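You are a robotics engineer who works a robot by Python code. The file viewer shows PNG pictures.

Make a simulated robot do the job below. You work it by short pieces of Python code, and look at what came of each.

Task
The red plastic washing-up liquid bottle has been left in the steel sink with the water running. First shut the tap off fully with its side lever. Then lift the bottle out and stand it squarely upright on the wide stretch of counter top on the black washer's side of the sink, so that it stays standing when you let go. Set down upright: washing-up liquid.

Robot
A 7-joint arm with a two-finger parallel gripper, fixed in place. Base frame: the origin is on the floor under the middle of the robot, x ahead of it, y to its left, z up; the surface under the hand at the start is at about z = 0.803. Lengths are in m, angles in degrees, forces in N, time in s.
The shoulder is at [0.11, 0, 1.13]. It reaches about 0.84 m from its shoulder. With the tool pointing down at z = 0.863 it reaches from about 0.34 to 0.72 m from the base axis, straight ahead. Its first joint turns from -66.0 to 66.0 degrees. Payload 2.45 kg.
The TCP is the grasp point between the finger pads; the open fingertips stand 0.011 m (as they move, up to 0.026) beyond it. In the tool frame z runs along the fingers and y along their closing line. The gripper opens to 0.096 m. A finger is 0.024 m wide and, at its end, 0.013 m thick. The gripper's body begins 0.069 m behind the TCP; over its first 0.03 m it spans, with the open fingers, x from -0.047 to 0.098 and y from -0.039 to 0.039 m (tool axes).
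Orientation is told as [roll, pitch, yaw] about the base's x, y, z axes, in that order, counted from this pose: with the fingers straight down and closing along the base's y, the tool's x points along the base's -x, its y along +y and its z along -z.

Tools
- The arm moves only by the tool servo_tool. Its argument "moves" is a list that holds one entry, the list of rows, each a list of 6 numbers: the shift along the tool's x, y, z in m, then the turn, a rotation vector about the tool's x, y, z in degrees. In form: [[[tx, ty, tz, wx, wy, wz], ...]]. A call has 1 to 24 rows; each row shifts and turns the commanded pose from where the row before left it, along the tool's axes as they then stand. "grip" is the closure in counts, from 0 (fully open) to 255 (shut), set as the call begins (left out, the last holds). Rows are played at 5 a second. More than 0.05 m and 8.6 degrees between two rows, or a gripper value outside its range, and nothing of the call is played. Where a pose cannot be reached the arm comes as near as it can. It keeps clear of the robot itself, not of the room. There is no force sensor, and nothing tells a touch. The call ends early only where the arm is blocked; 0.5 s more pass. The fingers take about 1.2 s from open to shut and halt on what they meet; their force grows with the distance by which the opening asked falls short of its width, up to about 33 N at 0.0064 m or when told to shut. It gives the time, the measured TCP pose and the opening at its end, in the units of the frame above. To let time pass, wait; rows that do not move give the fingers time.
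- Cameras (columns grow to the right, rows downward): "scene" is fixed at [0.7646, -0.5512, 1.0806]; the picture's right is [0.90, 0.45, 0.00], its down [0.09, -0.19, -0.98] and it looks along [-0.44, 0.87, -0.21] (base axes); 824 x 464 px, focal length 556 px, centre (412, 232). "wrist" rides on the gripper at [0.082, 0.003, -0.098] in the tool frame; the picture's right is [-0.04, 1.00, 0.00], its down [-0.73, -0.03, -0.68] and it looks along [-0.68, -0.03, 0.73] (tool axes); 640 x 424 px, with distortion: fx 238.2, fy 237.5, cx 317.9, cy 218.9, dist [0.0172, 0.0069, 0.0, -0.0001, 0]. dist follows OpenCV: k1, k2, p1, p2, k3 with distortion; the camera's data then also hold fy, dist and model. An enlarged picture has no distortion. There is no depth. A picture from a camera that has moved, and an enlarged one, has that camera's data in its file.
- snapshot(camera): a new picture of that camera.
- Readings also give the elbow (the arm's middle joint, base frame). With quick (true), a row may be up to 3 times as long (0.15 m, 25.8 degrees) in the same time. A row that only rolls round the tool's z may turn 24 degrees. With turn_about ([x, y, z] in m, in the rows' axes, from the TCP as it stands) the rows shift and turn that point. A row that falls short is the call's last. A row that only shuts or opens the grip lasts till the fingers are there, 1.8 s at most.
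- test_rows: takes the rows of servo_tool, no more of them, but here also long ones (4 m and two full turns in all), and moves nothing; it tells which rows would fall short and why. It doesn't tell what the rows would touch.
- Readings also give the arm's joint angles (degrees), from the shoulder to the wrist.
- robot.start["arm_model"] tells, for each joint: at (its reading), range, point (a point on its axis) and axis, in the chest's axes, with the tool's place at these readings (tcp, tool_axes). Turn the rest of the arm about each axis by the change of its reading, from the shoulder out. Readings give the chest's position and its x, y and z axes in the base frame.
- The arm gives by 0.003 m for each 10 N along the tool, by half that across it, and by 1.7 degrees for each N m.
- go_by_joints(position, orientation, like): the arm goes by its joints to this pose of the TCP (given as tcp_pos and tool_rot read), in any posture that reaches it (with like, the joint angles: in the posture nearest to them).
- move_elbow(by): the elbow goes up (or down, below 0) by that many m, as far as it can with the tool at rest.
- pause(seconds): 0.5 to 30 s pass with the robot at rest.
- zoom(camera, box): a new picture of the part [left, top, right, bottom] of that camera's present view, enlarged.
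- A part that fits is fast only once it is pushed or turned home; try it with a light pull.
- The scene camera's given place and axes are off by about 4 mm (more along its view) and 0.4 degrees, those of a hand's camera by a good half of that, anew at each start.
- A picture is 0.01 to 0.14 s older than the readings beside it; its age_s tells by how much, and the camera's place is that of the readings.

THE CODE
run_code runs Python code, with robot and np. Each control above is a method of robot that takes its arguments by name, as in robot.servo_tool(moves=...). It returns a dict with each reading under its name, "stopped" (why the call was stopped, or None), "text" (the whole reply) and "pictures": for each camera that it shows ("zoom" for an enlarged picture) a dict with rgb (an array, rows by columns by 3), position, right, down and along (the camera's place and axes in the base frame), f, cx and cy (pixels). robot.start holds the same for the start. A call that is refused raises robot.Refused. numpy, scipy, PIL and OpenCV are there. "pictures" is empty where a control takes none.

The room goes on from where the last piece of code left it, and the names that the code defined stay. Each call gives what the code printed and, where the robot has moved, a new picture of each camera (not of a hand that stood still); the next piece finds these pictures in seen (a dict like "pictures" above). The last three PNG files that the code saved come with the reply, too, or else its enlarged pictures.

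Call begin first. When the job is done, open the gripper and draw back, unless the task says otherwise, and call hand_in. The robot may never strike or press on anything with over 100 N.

Request:
begin()

```text
The code runs in /workdir/runs/start0.
t: 0.0
tcp_pos: [0.4615, 0.1179, 1.1028]
tool_rot: [0.0, 0.0, 0.0]
opening: 0.0959
joint angles: [-17.7, 12.2, 1.0, 106.7, -0.3, 61.1, 18.8]
elbow: [0.2005, 0.0282, 1.4407]
chest position: [0.1099, 0.0002, 1.1305]
chest axes: [[1.0, 0.0, 0.0], [0.0, 1.0, 0.0], [0.0, 0.0, 1.0]]
at 0 s; pictures: scene, wrist
```

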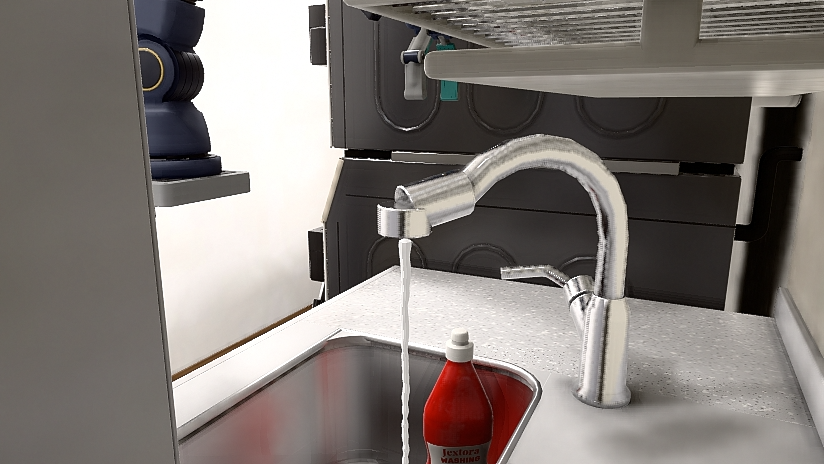

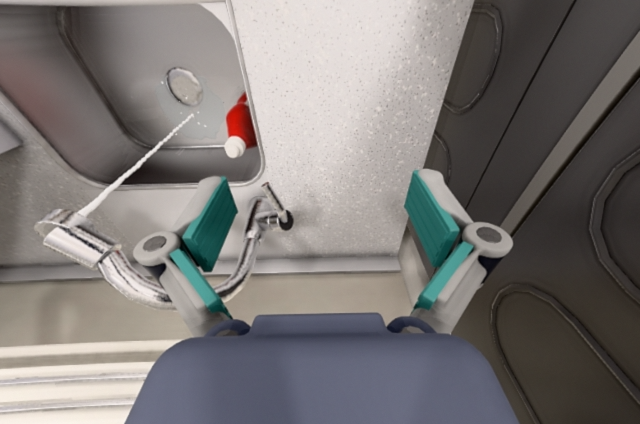

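```python
import pprint
print(robot.start.keys())
for k,v in robot.start['pictures'].items():
    print(k, {a:b for a,b in v.items() if a!='rgb'})
pprint.pprint(robot.start['arm_model'])
z1=robot.zoom(camera='scene', box=[480,220,680,420])
z2=robot.zoom(camera='wrist', box=[200,120,340,270])
print(z1['text']); print(z2['text'])
```

```text
dict_keys(['stopped', 'text', 't', 'tcp_pos', 'tool_rot', 'opening', 'joint angles', 'elbow', 'chest position', 'chest axes', 'pictures', 'arm_model'])
scene {'position': array([ 0.7646, -0.5512,  1.0806]), 'right': array([0.8951, 0.4459, 0.    ]), 'down': array([ 0.0945, -0.1897, -0.9773]), 'along': array([-0.4357,  0.8748, -0.2119]), 'f': 555.5, 'cx': 412.0, 'cy': 232.0, 'age_s': 0.023}
wrist {'position': array([0.3783, 0.1206, 1.2005]), 'right': array([ 0.0418,  0.9991, -0.0012]), 'down': array([ 0.7345, -0.0298,  0.678 ]), 'along': array([ 0.6774, -0.0292, -0.735 ]), 'f': 238.2, 'cx': 317.9, 'cy': 218.9, 'fy': 237.5, 'dist': array([ 0.0172,  0.0069,  0.    , -0.0001,  0.    ]), 'model': 'radial', 'age_s': 0.045}
{'at': [-17.68, 12.24, 0.97, 106.69, -0.28, 61.06, 18.75],
 'axis': [[0.0, 0.0, -1.0],
          [-0.3036, 0.9528, 0.0],
          [0.202, 0.0644, 0.9773],
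          [-0.3193, 0.9476, 0.0036],
          [0.8289, 0.2811, -0.4836],
          [-0.3216, 0.9469, -0.0007],
          [0.0005, -0.0006, -1.0]],
 'point': [[0.0, 0.0, -0.116],
           [0.0, 0.0, 0.0],
           [0.0195, 0.0062, 0.0945],
           [0.0908, 0.0294, 0.3092],
           [0.1825, 0.0604, 0.2875],
           [0.3503, 0.1173, 0.1896],
           [0.3503, 0.1173, 0.1246]],
 'range': [[-64.0, 64.0],
           [-84.0, 118.0],
           [-147.0, 147.0],
           [2.0, 147.0],
           [-164.0, 164.0],
           [-115.0, 115.0],
           [-172.0, 172.0]],
 'slides': [False, False, False, False, False, False, False],
 'tcp': [0.3504, 0.1172, -0.027],
 'tool_axes': [[-1.0, -0.0001, -0.0005],
               [-0.0001, 1.0, -0.0006],
               [0.0005, -0.0006, -1.0]]}
2.32 times; it has an f, cx and cy of its own
2.82 times; it has an f, cx and cy of its own
at 0 s; pictures: 002_zoom.png, 003_zoom.png
```

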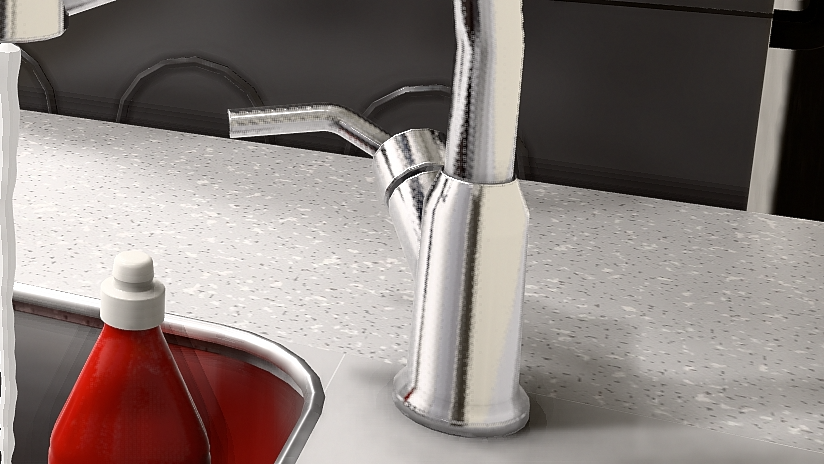

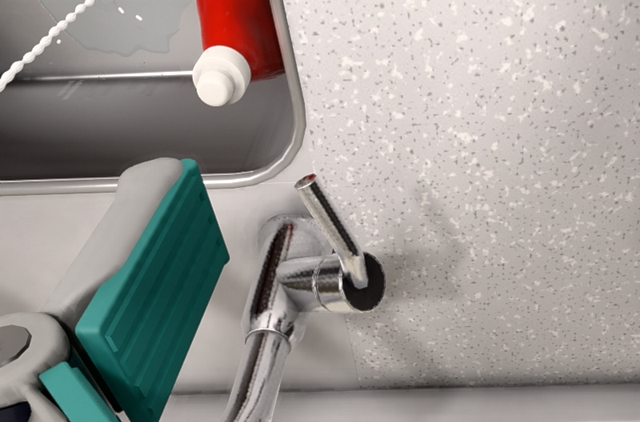

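```python
import cv2
from PIL import Image, ImageDraw
from scipy.spatial.transform import Rotation as R
np.set_printoptions(precision=4, suppress=True)
def ray(p,u,v):
    fy=p.get('fy',p['f'])
    if 'dist' in p and p['dist'] is not None:
        K=np.array([[p['f'],0,p['cx']],[0,fy,p['cy']],[0,0,1]])
        x,y=cv2.undistortPoints(np.array([[[u,v]]],float),K,np.array(p['dist']))[0,0]
    else:
        x=(u-p['cx'])/p['f']; y=(v-p['cy'])/fy
    d=np.array(p['along'])+x*np.array(p['right'])+y*np.array(p['down'])
    return np.array(p['position']), d/np.linalg.norm(d)
def tri(*obs):
    A=np.zeros((3,3));b=np.zeros(3);rs=[]
    for p,u,v in obs:
        o,d=ray(p,u,v);M=np.eye(3)-np.outer(d,d);A+=M;b+=M@o;rs.append((o,M))
    X=np.linalg.solve(A,b)
    return X,[round(float(np.linalg.norm(M@(X-o))),4) for o,M in rs]
def onz(p,u,v,z):
    o,d=ray(p,u,v);return o+d*(z-o[2])/d[2]
def proj(p,X):
    X=np.array(X,float)-p['position']
    x,y,z=X@p['right'],X@p['down'],X@p['along']
    x/=z;y/=z
    if 'dist' in p and p['dist'] is not None:
        r2=x*x+y*y;k=p['dist'];s=1+k[0]*r2+k[1]*r2*r2
        x*=s;y*=s
    return np.array([p['cx']+p['f']*x,p['cy']+p.get('fy',p['f'])*y])
S0=robot.start['pictures']['scene'];W0=robot.start['pictures']['wrist']
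ZS=z1['pictures']['zoom'];ZW=z2['pictures']['zoom']
print({a:b for a,b in ZS.items() if a!='rgb'})
print({a:b for a,b in ZW.items() if a!='rgb'})
print('lever tip',tri((ZS,230,123),(ZW,306,182)))
print('bottle top',tri((ZS,133,254),(ZW,214,88)))
print('bend',tri((ZS,335,116),(ZW,352,258)))
print('cap',tri((ZS,410,142),(ZW,365,282)))
print('tap neck',tri((ZS,480,178),(ZW,269,336)))
print('tap base',tri((ZS,460,405),(ZW,293,240)))
print('spout',tri((S0,405,238),(W0,78,218)))
for u,v in [(470,0),(440,110),(400,270),(250,270),(265,170),(240,30)]:
    print(u,v,onz(W0,u,v,0.803))
for u,v in [(395,266),(775,320),(172,382),(340,330),(540,385)]:
    print(u,v,onz(S0,u,v,0.803))
```

```text
{'position': array([ 0.7646, -0.5512,  1.0806]), 'right': array([0.8951, 0.4459, 0.    ]), 'down': array([ 0.0945, -0.1897, -0.9773]), 'along': array([-0.4357,  0.8748, -0.2119]), 'f': 1288.7, 'cx': 22.2, 'cy': 27.8, 'age_s': 0.023}
{'position': array([0.3783, 0.1206, 1.2005]), 'right': array([ 0.0418,  0.9991, -0.0012]), 'down': array([ 0.7345, -0.0298,  0.678 ]), 'along': array([ 0.6774, -0.0292, -0.735 ]), 'f': 670.9, 'cx': 454.0, 'cy': 278.2, 'age_s': 0.045}
lever tip (array([0.5839, 0.033 , 0.9011]), [0.0028, 0.0028])
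bottle top (array([ 0.5547, -0.0218,  0.8482]), [0.0039, 0.0039])
bend (array([0.6321, 0.0508, 0.9068]), [0.0012, 0.0012])
cap (array([0.6652, 0.0538, 0.8958]), [0.004, 0.004])
tap neck (array([ 0.7044, -0.0141,  0.9041]), [0.0047, 0.0047])
tap base (array([ 0.7041, -0.016 ,  0.8034]), [0.0038, 0.0038])
spout (array([ 0.5681, -0.1763,  0.9837]), [0.0034, 0.0034])
470 0 [0.3919 0.3033 0.803 ]
440 110 [0.5173 0.3079 0.803 ]
400 270 [0.9506 0.328  0.803 ]
250 270 [ 0.9337 -0.0951  0.803 ]
265 170 [0.6135 0.0094 0.803 ]
240 30 [0.4062 0.0177 0.803 ]
395 266 [0.2974 0.3167 0.803 ]
775 320 [0.8889 0.3088 0.803 ]
172 382 [ 0.2997 -0.1831  0.803 ]
340 330 [0.3781 0.0148 0.803 ]
540 385 [ 0.6472 -0.0173  0.803 ]
at 0 s; pictures: none, as the robot has not moved
```

```python
z3=robot.zoom(camera='scene', box=[490,250,627,327])
z4=robot.zoom(camera='wrist', box=[225,170,330,240])
z5=robot.zoom(camera='wrist', box=[0,230,290,424])
```

```text
at 0 s; pictures: 004_zoom.png, 005_zoom.png, 006_zoom.png
```

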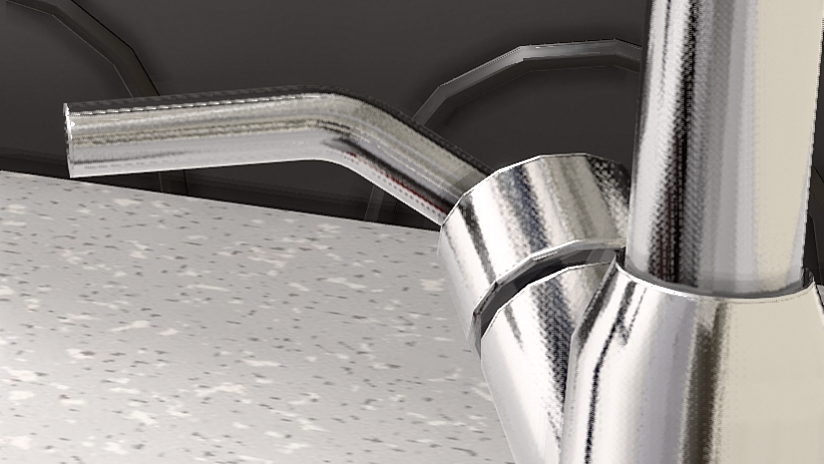

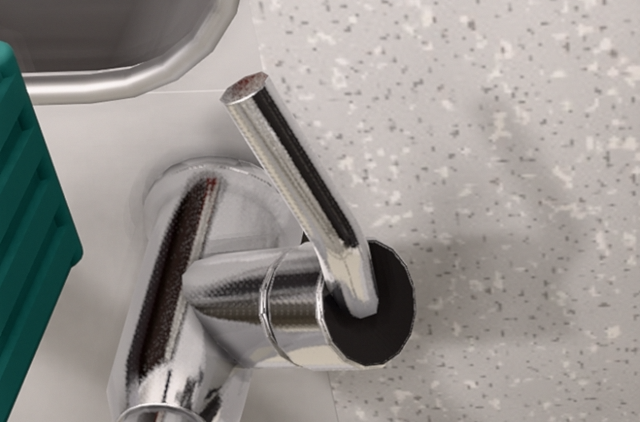

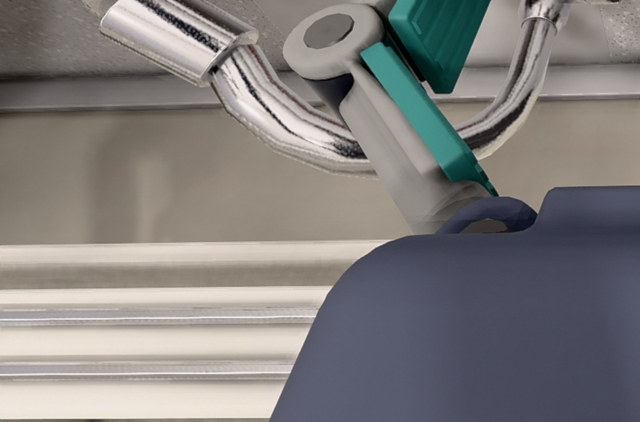

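```python
R0=np.diag([-1.,1,-1])
def rot(rpy): return R.from_euler('xyz',rpy,degrees=True).as_matrix()@R0
def rpy_of(M): return R.from_matrix(M@R0).as_euler('xyz',degrees=True)
st={'p':np.array(robot.start['tcp_pos']),'R':rot(robot.start['tool_rot']),'last':robot.start}
def upd(r):
    st['p']=np.array(r['tcp_pos']);st['R']=rot(r['tool_rot']);st['last']=r
def rows_through(poses,p=None,M=None,step=0.03,ang=6):
    p=st['p'].copy() if p is None else p; M=st['R'].copy() if M is None else M
    rows=[]
    for P,Q in poses:
        P=np.array(P,float)
        rv=R.from_matrix(M.T@Q).as_rotvec()
        n=max(1,int(np.ceil(np.linalg.norm(P-p)/step-1e-9)),int(np.ceil(np.degrees(np.linalg.norm(rv))/ang-1e-9)))
        d=(P-p)/n
        for i in range(n):
            rows.append([float(a) for a in list(M.T@d)+list(np.degrees(rv/n))])
            M=M@R.from_rotvec(rv/n).as_matrix()
        p=P
    return rows
def report(r):
    print('t',r['t'],'pos',r['tcp_pos'],'rot',r['tool_rot'],'open',r['opening'],'q',r['joint angles'],'elbow',r['elbow'],'stopped',r['stopped'])
def play(rows,grip=None):
    for i in range(0,len(rows),24):
        kw={} if grip is None else {'grip':grip}
        r=robot.servo_tool(moves=[rows[i:i+24]],**kw);upd(r)
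        if r['stopped']: print(r['text']);break
    report(r);return r
def goto(P,o=None,grip=None,step=0.03,ang=6):
    Q=st['R'] if o is None else (rot(o) if np.ndim(o)==1 else o)
    return play(rows_through([(P,Q)],step=step,ang=ang),grip)
def test(poses,**k):
    rows=rows_through(poses,step=k.get('step',0.3),ang=k.get('ang',45))
    r=robot.test_rows(moves=[rows]);print(r['text']);return r
test([([0.43,0.10,1.10],rot([0,-30,0]))])
r=goto([0.43,0.10,1.10],[0,-30,0])
print(r['text'])
```

```text
every row is in reach
t 1.5 pos [0.4288, 0.0984, 1.0999] rot [0.0, -30.1, 0.0] open 0.0959 q [-19.4, -7.9, 5.3, 136.9, -27.1, 25.8, 46.7] elbow [0.0941, -0.0028, 1.4519] stopped None
t: 1.5
tcp_pos: [0.4288, 0.0984, 1.0999]
tool_rot: [0.0, -30.1, 0.0]
opening: 0.0959
joint angles: [-19.4, -7.9, 5.3, 136.9, -27.1, 25.8, 46.7]
elbow: [0.0941, -0.0028, 1.4519]
joints allow a turn about the tool's z of: [200.0, -230.0]
chest position: [0.1099, 0.0002, 1.1305]
chest axes: [[1.0, 0.0, 0.0], [0.0, 1.0, 0.0], [0.0, 0.0, 1.0]]
at 2 s; pictures: scene, wrist
```

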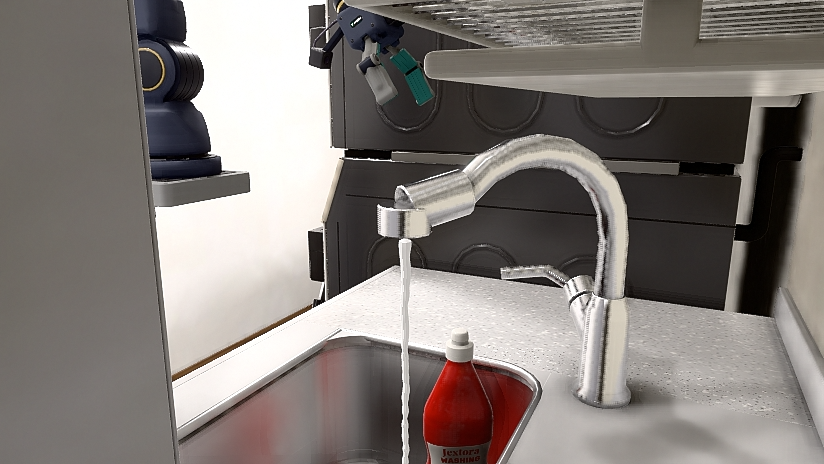

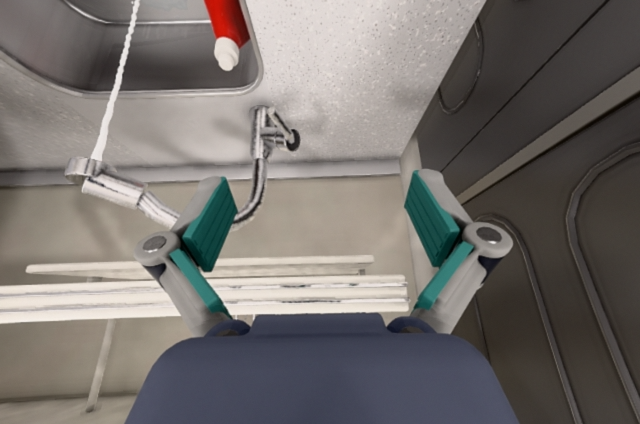

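```python
W1=seen['wrist']
print({a:b for a,b in W1.items() if a!='rgb'})
z6=robot.zoom(camera='wrist', box=[0,200,440,424])
z7=robot.zoom(camera='wrist', box=[225,90,330,160])
z8=robot.zoom(camera='scene', box=[330,0,824,200])
```

```text
{'position': array([0.3093, 0.1014, 1.1429]), 'right': array([0.0319, 0.9993, 0.0204]), 'down': array([ 0.2923, -0.0289,  0.9558]), 'along': array([ 0.9558, -0.0245, -0.293 ]), 'f': 238.2, 'cx': 317.9, 'cy': 218.9, 'fy': 237.5, 'dist': array([ 0.0172,  0.0069,  0.    , -0.0001,  0.    ]), 'model': 'radial', 'age_s': 0.052}
at 2 s; pictures: 010_zoom.png, 011_zoom.png, 012_zoom.png
```

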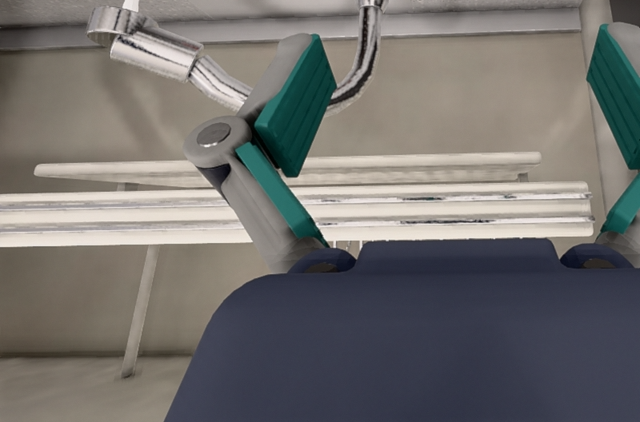

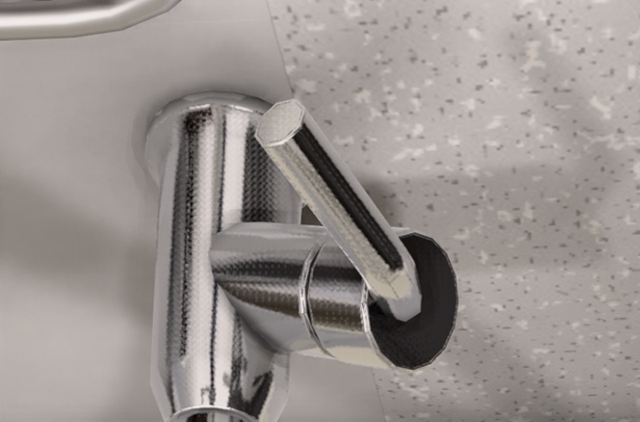

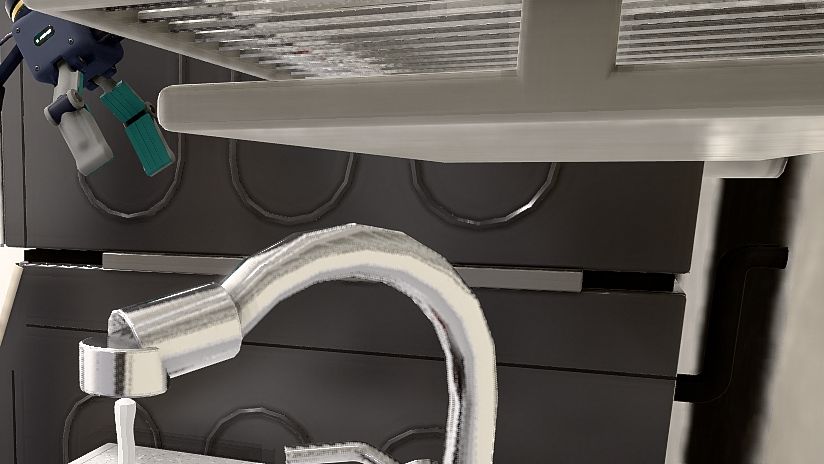

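```python
Z3=z3['pictures']['zoom'];Z4=z4['pictures']['zoom'];Z6=z6['pictures']['zoom'];Z7=z7['pictures']['zoom'];Z8=z8['pictures']['zoom'];Z5=z5['pictures']['zoom']
print('tray corner',tri((Z8,162,108),(Z6,36,170)))
def onx(p,u,v,x):
    o,d=ray(p,u,v);return o+d*(x-o[0])/d[0]
for x in (0.6,0.63,0.66,0.69):
    print(x,'tray far',onx(Z6,540,158,x),'W0',onx(Z5,200,243,x),onx(Z5,200,290,x),onx(Z5,200,415,x),'rack',onx(Z6,590,183,x),onx(Z6,592,235,x))
print('tip',tri((Z3,68,140),(Z4,245,88),(Z7,280,123)))
print('tip w',tri((Z4,245,88),(Z7,280,123)))
print('cap face centre',tri((Z4,369,303),(Z7,412,301)))
print('root',tri((Z4,362,305),(Z7,406,305)))
print('bend',tri((Z3,335,124),(Z4,338,252),(Z7,392,282)))
```

```text
tray corner (array([ 0.664 , -0.3354,  1.0988]), [0.0007, 0.0007])
0.6 tray far [0.6    0.1594 1.1065] W0 [ 0.6    -0.0913  1.1152] [ 0.6    -0.0789  1.1329] [ 0.6    -0.0523  1.1709] rack [0.6    0.1965 1.1268] [0.6    0.1931 1.1648]
0.63 tray far [0.63   0.1653 1.1028] W0 [ 0.63   -0.12    1.1036] [ 0.63   -0.1059  1.1237] [ 0.63   -0.0757  1.1669] rack [0.63   0.2063 1.1252] [0.63   0.2025 1.1671]
0.66 tray far [0.66   0.1713 1.099 ] W0 [ 0.66   -0.1487  1.0921] [ 0.66   -0.1329  1.1146] [ 0.66   -0.0991  1.1629] rack [0.66   0.2161 1.1235] [0.66   0.212  1.1693]
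0.69 tray far [0.69   0.1773 1.0952] W0 [ 0.69   -0.1774  1.0805] [ 0.69   -0.1599  1.1054] [ 0.69   -0.1225  1.1589] rack [0.69   0.2259 1.1219] [0.69   0.2215 1.1716]
tip (array([0.5831, 0.0326, 0.9001]), [0.0037, 0.0019, 0.0019])
tip w (array([0.5818, 0.0318, 0.8989]), [0.0003, 0.0003])
cap face centre (array([0.669 , 0.0505, 0.8859]), [0.0005, 0.0005])
root (array([0.6676, 0.0489, 0.8883]), [0.0006, 0.0006])
bend (array([0.6315, 0.05  , 0.9067]), [0.0006, 0.0013, 0.001])
at 2 s; pictures: none, as the robot has not moved
```

```python
test([([0.54,0.13,0.95],rot([0,-20,-30]))])
r=goto([0.54,0.13,0.95],[0,-20,-30])
W2=robot.snapshot(camera='wrist')['pictures']['wrist']
c=proj(W2,[0.64,0.04,0.89]);print(c)
z9=robot.zoom(camera='wrist', box=[int(c[0]-90),int(c[1]-60),int(c[0]+90),int(c[1]+60)]);Z9=z9['pictures']['zoom']
```

```text
every row is in reach
t 3.4 pos [0.5394, 0.1309, 0.9484] rot [-0.1, -20.1, -29.8] open 0.0959 q [-22.0, 35.0, 3.3, 109.4, -39.0, 29.6, 87.6] elbow [0.2997, 0.0797, 1.3756] stopped None
[297.7087 221.2292]
at 3 s; pictures: scene, wrist, 016_zoom.png
```

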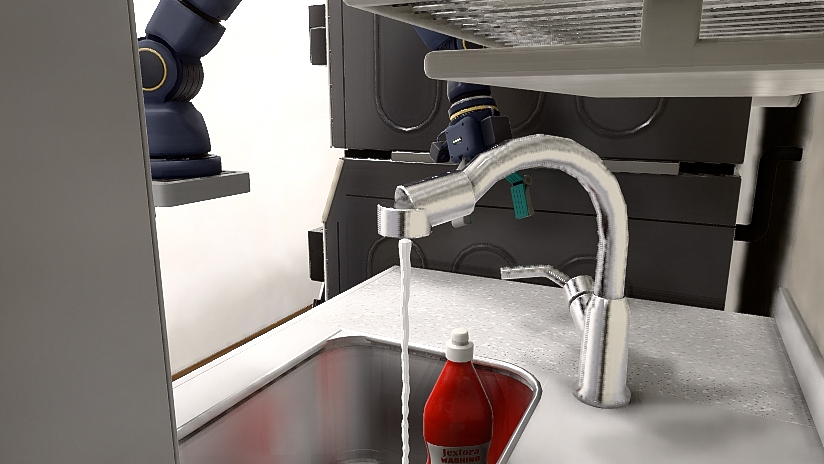

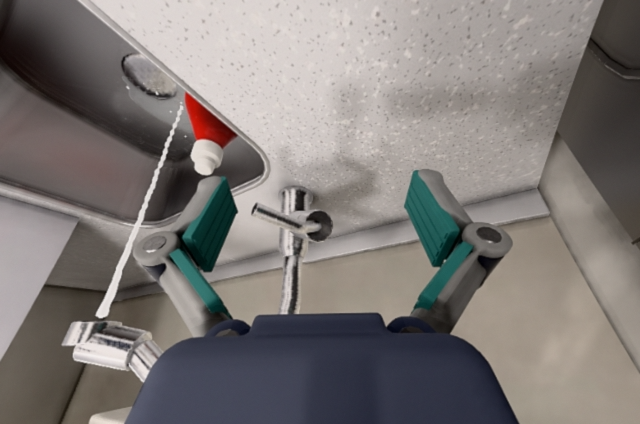

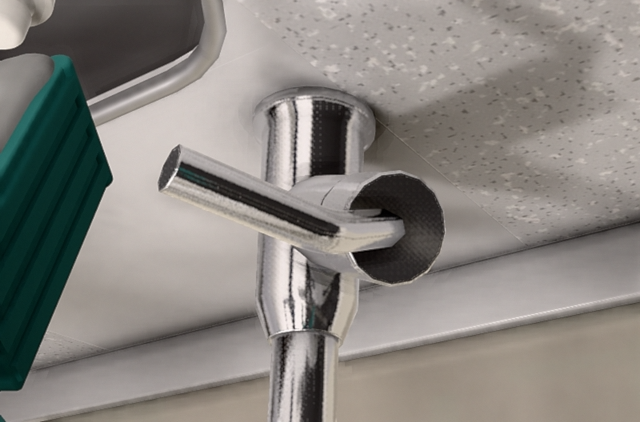

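```python
from scipy.optimize import least_squares
def crop(p,box,s,name=None):
    im=Image.fromarray(p['rgb']).crop(box).resize(((box[2]-box[0])*s,(box[3]-box[1])*s),Image.BICUBIC)
    if name: im.save(name)
    return im
ims=[crop(Z4,(290,220,440,385),4),crop(Z7,(330,215,480,380),4),crop(Z9,(320,150,470,315),4)]
out=Image.new('RGB',(1800,660))
for i,im in enumerate(ims): out.paste(im,(600*i,0))
out.save('hub.png')
print('tip',tri((Z4,245,88),(Z7,280,123),(Z9,170,168)))
print('face',tri((Z4,369,303),(Z7,412,301),(Z9,396,228)))
print('neck',tri((Z4,157,425),(Z7,212,425),(Z9,304,338)))
```

```text
tip (array([0.5823, 0.0317, 0.8985]), [0.0004, 0.0003, 0.0002])
face (array([0.6678, 0.0508, 0.8872]), [0.0005, 0.0006, 0.0003])
neck (array([ 0.7023, -0.0162,  0.9043]), [0.0022, 0.0007, 0.0017])
at 3 s; pictures: hub.png
```

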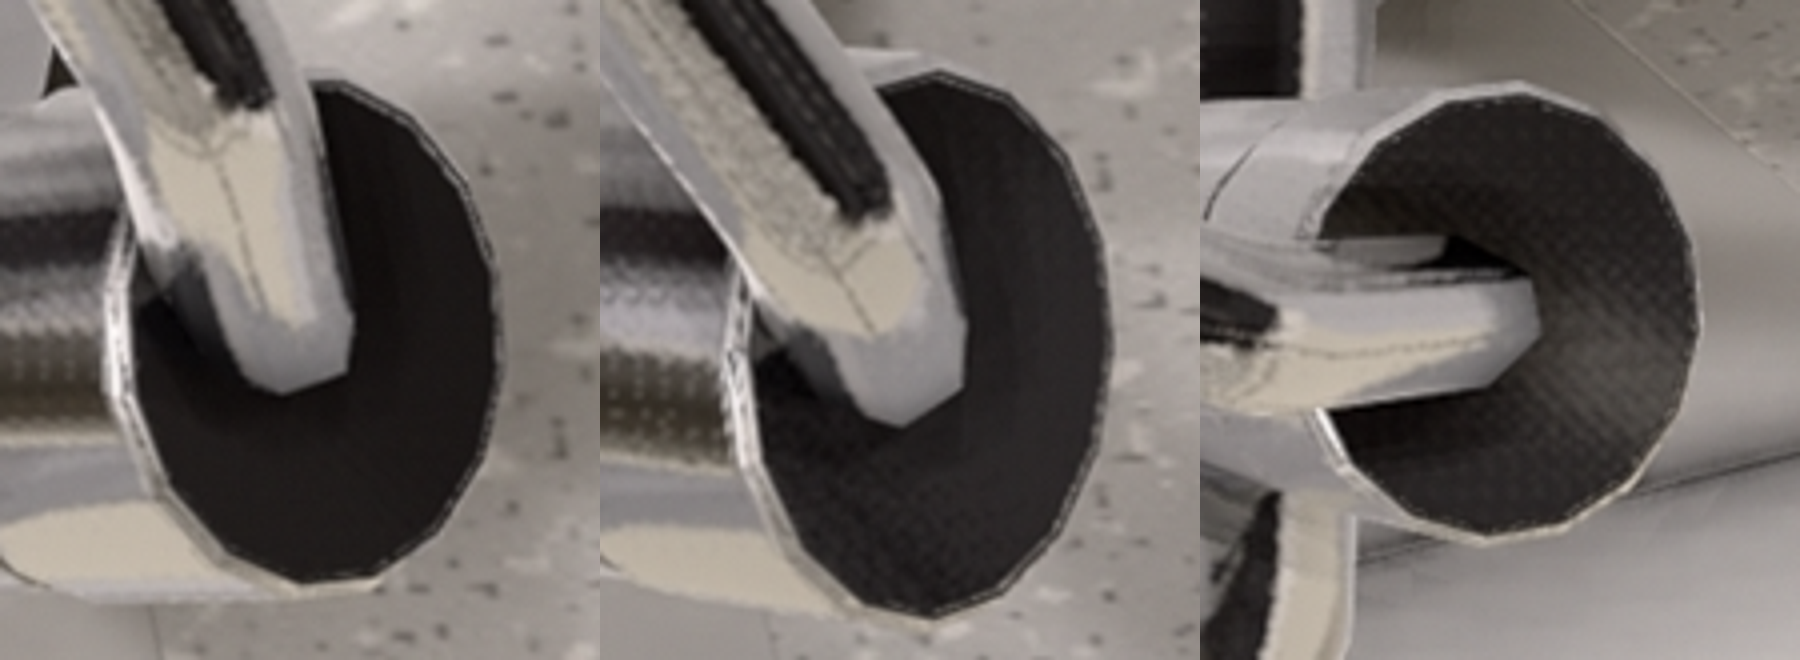

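```python
e1=np.array([(335,80),(410,115),(470,190),(503,295),(505,390),(487,480),(435,555),(375,588),(300,590),(215,555),(155,490),(115,390),(118,300),(130,220)])/4+[290,220]
e2=(np.array([(935,68),(1010,88),(1070,155),(1105,245),(1115,340),(1103,440),(1065,530),(1005,595),(930,622),(855,605),(790,545),(748,465),(735,360),(742,280)])-[600,0])/4+[330,215]
e3=(np.array([(1520,82),(1600,105),(1665,180),(1700,260),(1704,330),(1685,410),(1632,490),(1565,532),(1480,545),(1400,525),(1340,470),(1315,420),(1315,220),(1355,140),(1440,90)])-[1200,0])/4+[320,150]
def nvec(az,el): return np.array([np.cos(el)*np.cos(az),np.cos(el)*np.sin(az),np.sin(el)])
def res(x):
    c=x[:3];n=nvec(x[3],x[4]);o_=[]
    for k,(p,e) in enumerate([(Z4,e1),(Z7,e2),(Z9,e3)]):
        for u,v in e:
            o,d=ray(p,u+x[6+2*k],v+x[7+2*k]);X=o+d*((c-o)@n)/(d@n)
            o_.append((np.linalg.norm(X-c)-x[5])*1000)
    return np.r_[o_,x[6:]*0.05]
f=least_squares(res,np.r_[0.668,0.051,0.887,2.0,0.5,0.018,np.zeros(6)])
print(f.x[:3],np.degrees(f.x[3:5]),f.x[5:],np.std(f.fun))
C=f.x[:3];N=nvec(*f.x[3:5]);print(N)
tip=np.array([0.5823,0.0317,0.8985])
bend,e=tri((Z4,338,252),(Z7,392,280),(Z9,332,233));print(bend,e)
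up=np.array([0,0,1.]);e_up=up-(up@N)*N;e_up/=np.linalg.norm(e_up);e_s=np.cross(N,e_up)
print(e_up,e_s)
for n,X in (('tip',tip),('bend',bend)):
    d=X-C;print(n,d@N,d@e_up,d@e_s,np.degrees(np.arctan2(d@e_s,d@e_up)))
for t in (0.05,0.06,0.07,0.08,0.09): print(C-t*N)
```

```text
[0.6614 0.0533 0.8931] [120.2618  25.6013] [ 0.0192  4.6503 -3.9837  3.5316  4.6902 -3.8491  5.9661] 0.26564768822605145
[-0.4545  0.7789  0.4321]
[0.6338 0.0492 0.9033] [0.0013, 0.0015, 0.0008]
[ 0.2178 -0.3732  0.9018] [0.8637 0.504  0.    ]
tip 0.021426526581374415 -0.004280217475164593 -0.07924321022541311 -93.09175158499671
bend 0.013739922695065087 0.004675827580759955 -0.025938553748681304 -79.7812897231028
[0.6841 0.0144 0.8715]
[0.6887 0.0066 0.8672]
[ 0.6932 -0.0012  0.8629]
[ 0.6978 -0.009   0.8585]
[ 0.7023 -0.0168  0.8542]
at 3 s; pictures: none, as the robot has not moved
```

```python
def res(x):
    c=x[:3];n=nvec(x[3],x[4]);o_=[]
    for k,(p,e) in enumerate([(Z4,e1),(Z7,e2),(Z9,e3)]):
        for u,v in e:
            o,d=ray(p,u+x[6+2*k],v+x[7+2*k]);t=((c-o)@n)/(d@n);X=o+d*t
            o_.append((np.linalg.norm(X-c)-x[5])/t*p['f'])
    return np.r_[o_,x[6:]*0.5]
f=least_squares(res,np.r_[0.668,0.051,0.887,2.0,0.5,0.018,np.zeros(6)])
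print(f.x[:3],np.degrees(f.x[3:5]),f.x[5:],np.std(f.fun))
C=f.x[:3];N=nvec(*f.x[3:5]);print(N)
e_up=up-(up@N)*N;e_up/=np.linalg.norm(e_up);e_s=np.cross(N,e_up)
bend=np.array([0.6325,0.0495,0.905])
for n,X in (('tip',tip),('bend',bend)):
    d=X-C;print(n,d@N,d@e_up,d@e_s,np.degrees(np.arctan2(d@e_s,d@e_up)))
for t in (0.07,0.08,0.09): print(C-t*N)
a_dir=nvec(np.radians(-45),np.radians(-30))
def lever(th):
    Q=R.from_rotvec(N*np.radians(th))
    return C+Q.apply(tip-C),C+Q.apply(bend-C)
def lever_pose(th,back=0.0,s=0.018,depth=0.011):
    T,B=lever(th);L=(T-B)/np.linalg.norm(T-B);G=T-s*L
    x=-L-(-L@a_dir)*a_dir;x/=np.linalg.norm(x);y=np.cross(a_dir,x)
    return G-(depth+back)*a_dir,np.c_[x,y,a_dir]
for th in (0,30,60,90):
    P,Q=lever_pose(th);print(th,P,rpy_of(Q),Q[:,0],Q[:,1])
test([lever_pose(0,0.07),lever_pose(0)]+[lever_pose(t) for t in range(10,101,10)])
```

```text
[0.6664 0.0515 0.8886] [120.0473  25.3188] [ 0.0196  2.0977 -1.7155 -0.4399  2.0732 -0.9366  0.5238] 0.9302141721567029
[-0.4526  0.7825  0.4277]
tip 0.026789501142993756 -0.0017494324661571283 -0.08268701407655119 -91.21204213129154
bend 0.020775721929305373 0.008286415718844291 -0.030320553333279585 -74.71467941570342
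[ 0.6981 -0.0033  0.8587]
[ 0.7026 -0.0111  0.8544]
[ 0.7071 -0.0189  0.8501]
0 [0.5924 0.0444 0.9062] [  58.5038   16.8547 -145.0737] [0.7847 0.5479 0.2899] [ 0.0964 -0.5699  0.816 ]
30 [0.6076 0.0372 0.9354] [  59.4536  -10.3292 -128.9598] [ 0.6186  0.765  -0.1793] [ 0.4923 -0.1995  0.8473]
60 [0.6337 0.0408 0.9564] [  51.4287  -36.6843 -109.5263] [ 0.268   0.7558 -0.5974] [0.7437 0.2318 0.627 ]
90 [0.6638 0.0543 0.9636] [ 25.0888 -56.4896 -74.3156] [-0.1493  0.5315 -0.8338] [0.7764 0.5852 0.2341]
every row is in reach
at 3 s; pictures: scene, wrist
```

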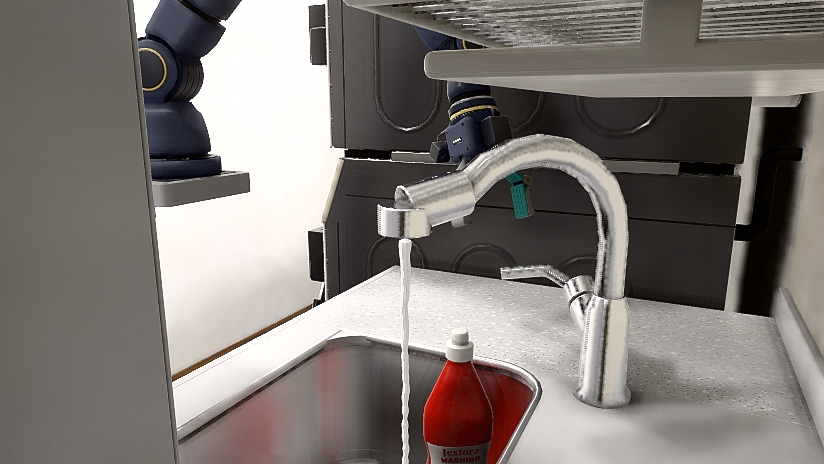

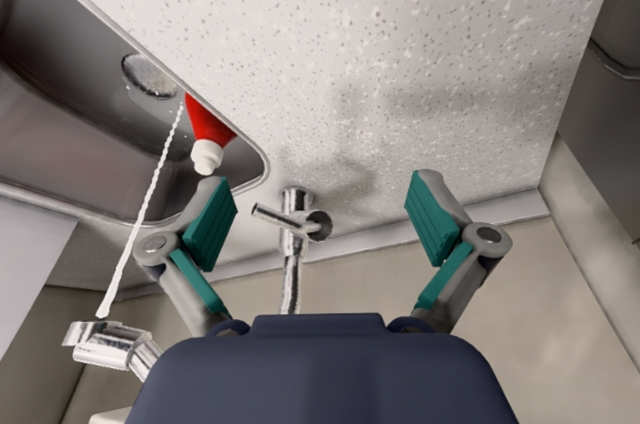

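```python
from scipy.spatial.transform import Slerp
HP=np.array([[x,y,z] for x in (-0.047,0.11) for y in (-0.04,0.04) for z in (-0.069,-0.14)]+[[x,y,z] for x in (-0.05,0.05) for y in (-0.05,0.05) for z in (-0.18,-0.26)]+[[x,y,z] for x in (-0.012,0.012) for y in (-0.07,0.07) for z in (0.026,-0.05)])
def sweep(poses):
    p=st['p'];M=st['R'];pts=[]
    for P,Q in poses:
        s=Slerp([0,1],R.from_matrix([M,Q]))
        for t in np.linspace(0,1,15): pts.append(p+(np.array(P)-p)*t+s(t).apply(HP))
        p=np.array(P,float);M=Q
    pts=np.vstack(pts);hi=pts[pts[:,2]>1.08]
    print('min',pts.min(0),'max',pts.max(0),'max x above 1.08',hi[:,0].max() if len(hi) else None)
pre=lever_pose(0,0.07)
path=[([0.54,0.08,0.96],st['R']),pre]
sweep(path)
sweep([pre,lever_pose(0)]+[lever_pose(t) for t in range(10,101,10)])
r=play(rows_through(path,step=0.03,ang=7),grip=160)
W3=robot.snapshot(camera='wrist')['pictures']['wrist']
c=proj(W3,[0.63,0.045,0.90]);print(c)
z=robot.zoom(camera='wrist', box=[int(c[0]-135),int(c[1]-90),int(c[0]+135),int(c[1]+90)]);Z10=z['pictures']['zoom']
```

```text
min [0.3192 0.0092 0.8676] max [0.6165 0.3024 1.2214] max x above 1.08 0.5565719400608886
min [ 0.319  -0.018   0.8326] max [0.7443 0.3024 1.2107] max x above 1.08 0.6213174258273979
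t 8.0 pos [0.5488, 0.0874, 0.9436] rot [58.3, 17.2, -145.5] open 0.0354 q [-52.6, 50.2, -20.8, 113.8, 101.2, -44.7, 86.5] elbow [0.2789, 0.2034, 1.3156] stopped None
[311.0525  95.6083]
at 8 s; pictures: scene, wrist, 022_zoom.png
```

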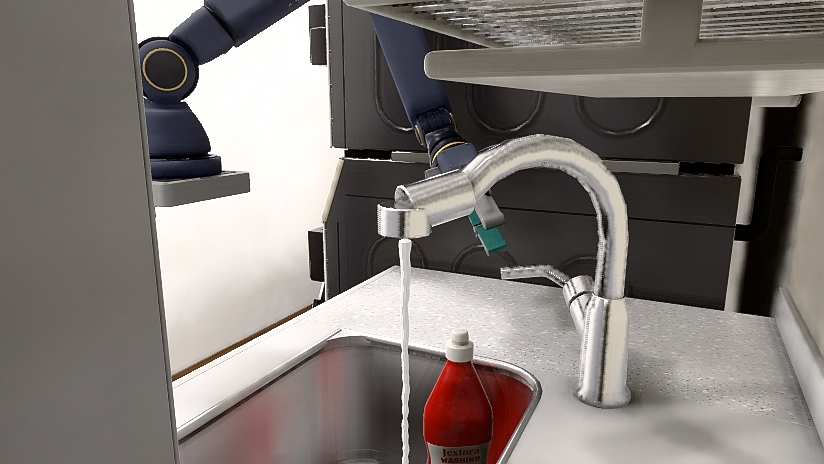

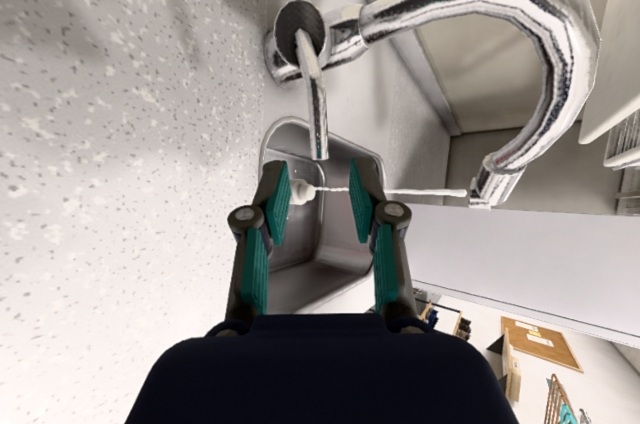

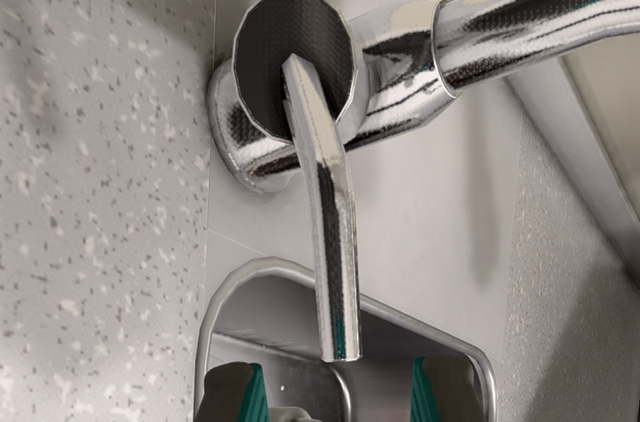

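```python
print('tip',tri((Z4,245,88),(Z7,280,123),(Z9,170,168),(Z10,340,359)))
r=goto(*lever_pose(0),step=0.015)
r=play([[0]*6]*3,grip=195)
def look(name='look.png'):
    a=robot.zoom(camera='scene', box=[360,150,680,400])['pictures']['zoom']
    return a
A0=look()
```

```text
tip (array([0.5843, 0.0306, 0.8979]), [0.0014, 0.0014, 0.0007, 0.0031])
t 9.4 pos [0.5945, 0.0441, 0.9048] rot [58.3, 16.4, -145.1] open 0.0354 q [-45.8, 58.6, -23.8, 108.1, 93.0, -38.4, 91.0] elbow [0.3201, 0.2014, 1.2764] stopped None
t 10.7 pos [0.5945, 0.0441, 0.9048] rot [58.7, 16.4, -144.9] open 0.022 q [-45.9, 58.8, -23.8, 108.0, 93.0, -38.6, 91.0] elbow [0.3218, 0.1998, 1.277] stopped None
at 11 s; pictures: scene, wrist, 026_zoom.png
```

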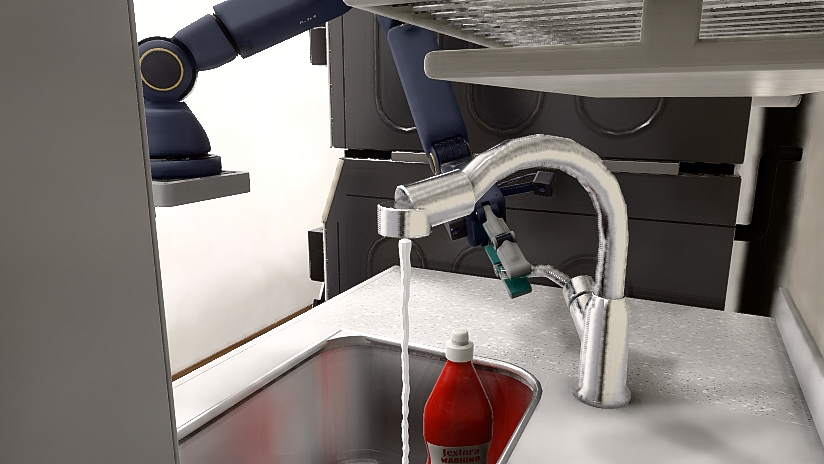

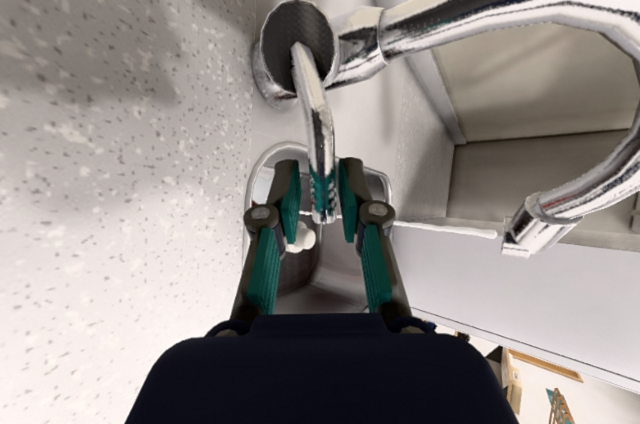

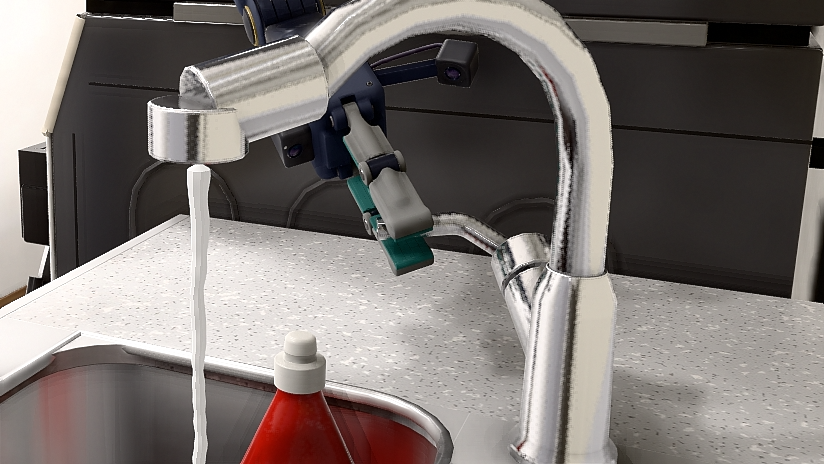

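```python
cmd={'p':st['p'].copy(),'R':st['R'].copy()}
def cgo(poses,grip=None,step=0.03,ang=6):
    rows=rows_through(poses,p=cmd['p'].copy(),M=cmd['R'].copy(),step=step,ang=ang)
    r=play(rows,grip)
    cmd['p']=np.array(poses[-1][0],float);cmd['R']=poses[-1][1]
    d=st['p']-cmd['p']
    print('err tool mm',1000*cmd['R'].T@d,'deg',np.degrees(R.from_matrix(cmd['R'].T@st['R']).as_rotvec()))
    return r
r=cgo([lever_pose(t) for t in (2,4,6,8,10,12)])
A1=look()
```

```text
t 12.2 pos [0.5961, 0.0404, 0.9191] rot [59.6, 6.1, -138.2] open 0.0228 q [-45.3, 56.4, -24.1, 109.0, 92.3, -38.3, 77.6] elbow [0.3159, 0.195, 1.2871] stopped None
err tool mm [-0.3867  0.3744 -0.8642] deg [ 0.2473  0.2897 -0.1776]
at 12 s; pictures: scene, wrist, 029_zoom.png
```

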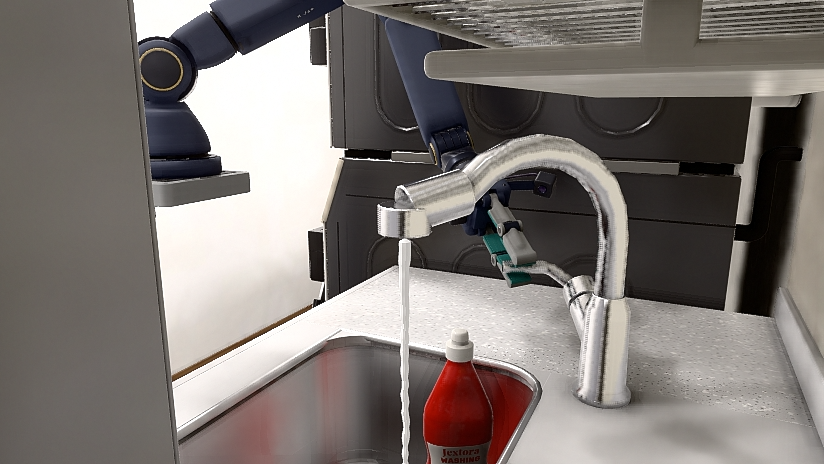

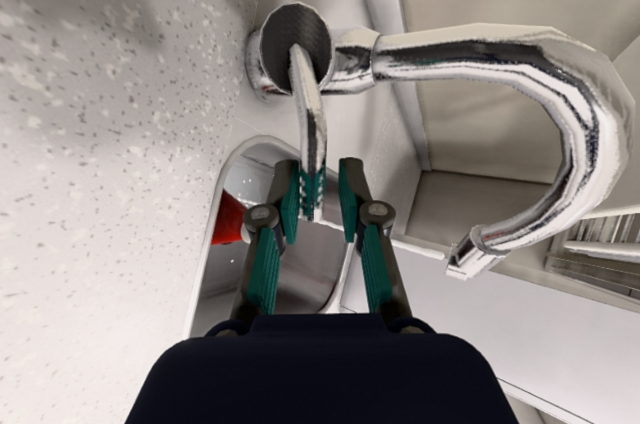

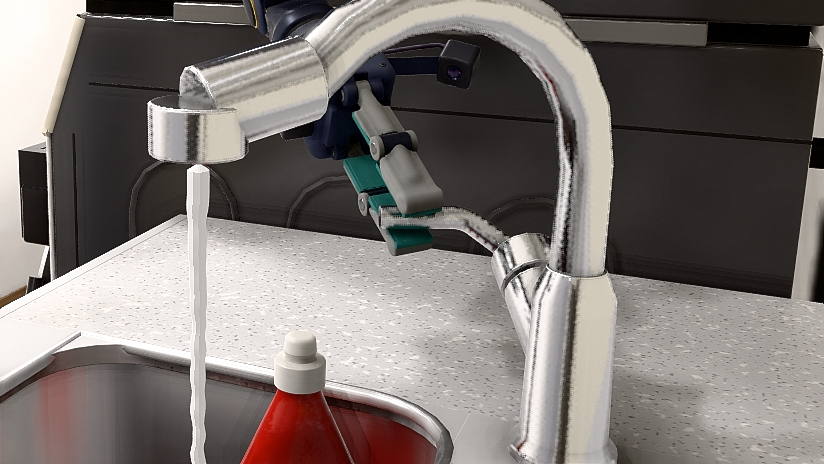

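```python
def width(A):
    g=A['rgb'].astype(float).mean(2)
    return [int((g[v,175:225]>150).sum()) for v in (180,190,200)]
r=cgo([lever_pose(t) for t in range(14,29,2)])
A2=look()
print(width(A0),width(A1),width(A2))
```

```text
t 14.2 pos [0.6041, 0.0372, 0.9348] rot [59.5, -8.5, -129.8] open 0.0228 q [-43.9, 54.1, -23.8, 108.3, 93.2, -38.6, 56.8] elbow [0.3182, 0.1854, 1.2961] stopped None
err tool mm [-1.6039  0.0528 -1.7463] deg [ 0.095   0.2132 -0.1234]
[23, 20, 19] [23, 22, 22] [25, 26, 25]
at 14 s; pictures: scene, wrist, 032_zoom.png
```

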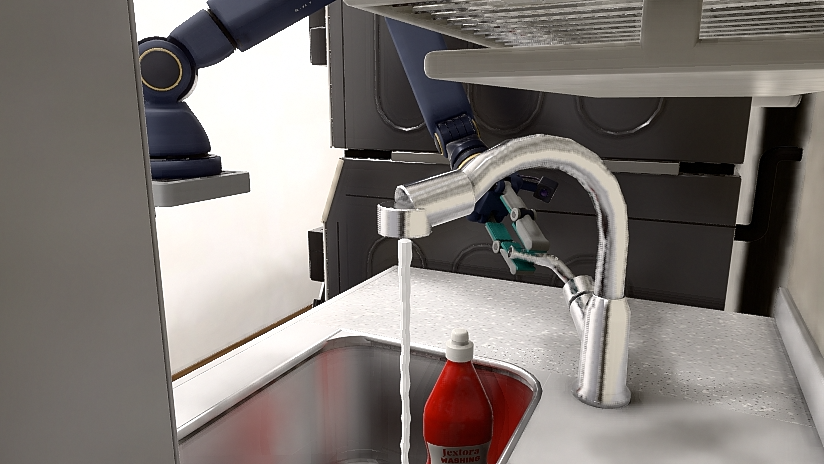

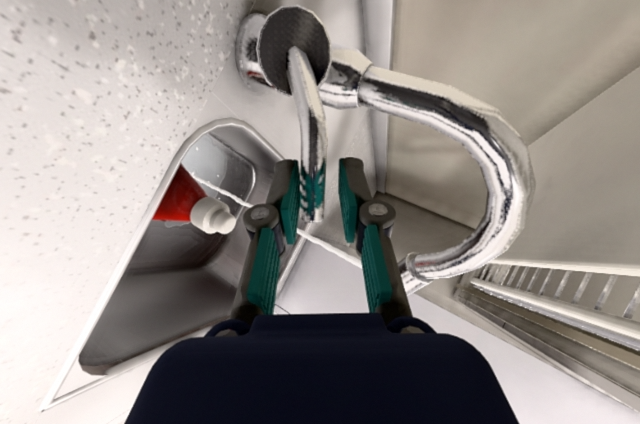

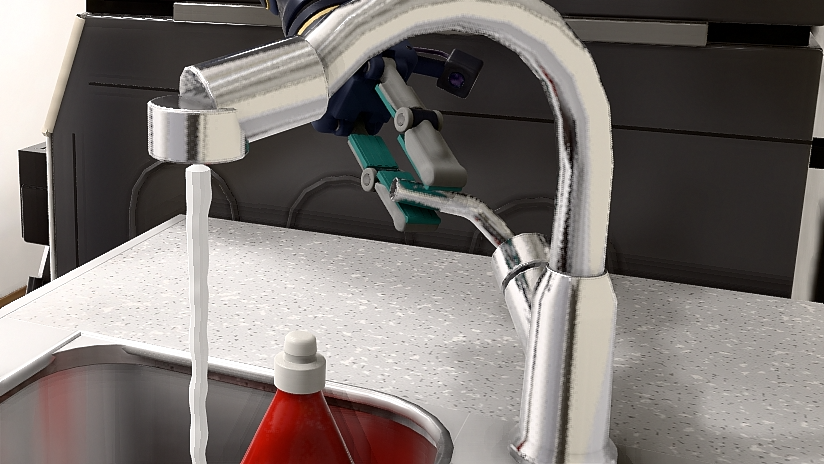

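```python
def lever_pose(th,back=0.0,s=0.018,depth=0.011):
    k=np.clip((10-th)/50,0,1)
    a=nvec(np.radians(-45+13*k),np.radians(-30-6*k))
    T,B=lever(th);L=(T-B)/np.linalg.norm(T-B);G=T-s*L
    x=-L-(-L@a)*a;x/=np.linalg.norm(x);y=np.cross(a,x)
    return G-(depth+back)*a,np.c_[x,y,a]
FP=np.array([[x,y,z] for x in (-0.012,0.012) for y,z in ((-0.025,0.026),(0.025,0.026),(-0.035,-0.01),(0.035,-0.01),(0.05,-0.06),(-0.05,-0.06))])
for th in (0,-20,-40,-50,-60,-70):
    P,Q=lever_pose(th);h=P+HP[:16]@Q.T;g=P+FP@Q.T
    print(th,P,'tip',lever(th)[0],'ymax',h[:,1].max().round(3),'zmin body',h[:,2].min().round(3),'zmin fing',g[:,2].min().round(3))
test([lever_pose(t) for t in range(20,-71,-10)])
```

```text
0 [0.5922 0.044  0.9064] tip [0.5823 0.0317 0.8985] ymax 0.252 zmin body 0.896 zmin fing 0.869
-20 [0.59   0.0532 0.8865] tip [0.5811 0.0449 0.873 ] ymax 0.24 zmin body 0.873 zmin fing 0.851
-40 [0.5948 0.0651 0.869 ] tip [0.5887 0.0615 0.8508] ymax 0.222 zmin body 0.862 zmin fing 0.837
-50 [0.5999 0.0721 0.8615] tip [0.5956 0.0704 0.8418] ymax 0.235 zmin body 0.858 zmin fing 0.833
-60 [0.6063 0.0792 0.8554] tip [0.6043 0.0793 0.8346] ymax 0.247 zmin body 0.856 zmin fing 0.829
-70 [0.614  0.0861 0.8509] tip [0.6144 0.0881 0.8293] ymax 0.258 zmin body 0.85 zmin fing 0.824
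every row is in reach
at 14 s; pictures: scene, wrist
```

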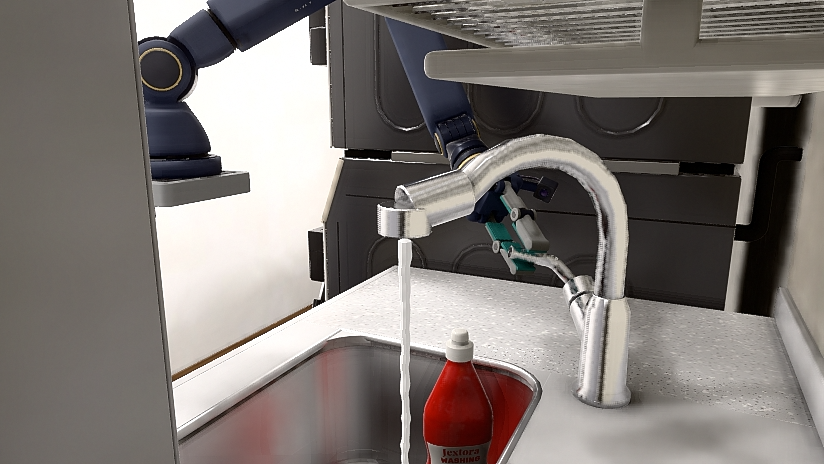

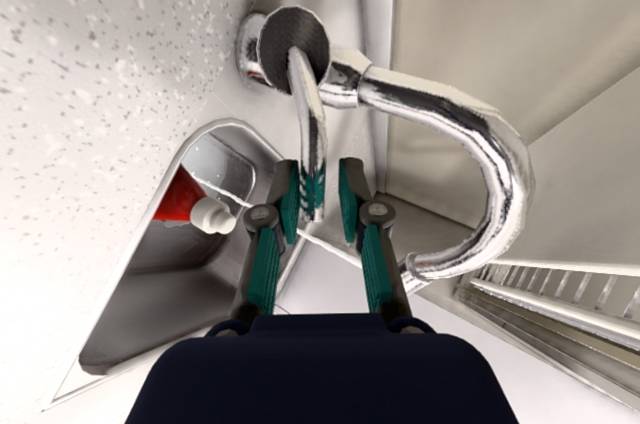

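```python
r=cgo([lever_pose(t) for t in range(25,-21,-3)])
A3=look()
print(width(A3))
```

```text
t 17.8 pos [0.5898, 0.0533, 0.8868] rot [45.9, 36.8, -157.1] open 0.0228 q [-44.2, 58.0, -22.2, 112.6, 75.9, -34.9, 129.1] elbow [0.3211, 0.1954, 1.281] stopped None
err tool mm [ 0.0618  0.0729 -0.3147] deg [ 0.3245 -0.0557 -0.0588]
[14, 14, 13]
at 18 s; pictures: scene, wrist, 037_zoom.png
```

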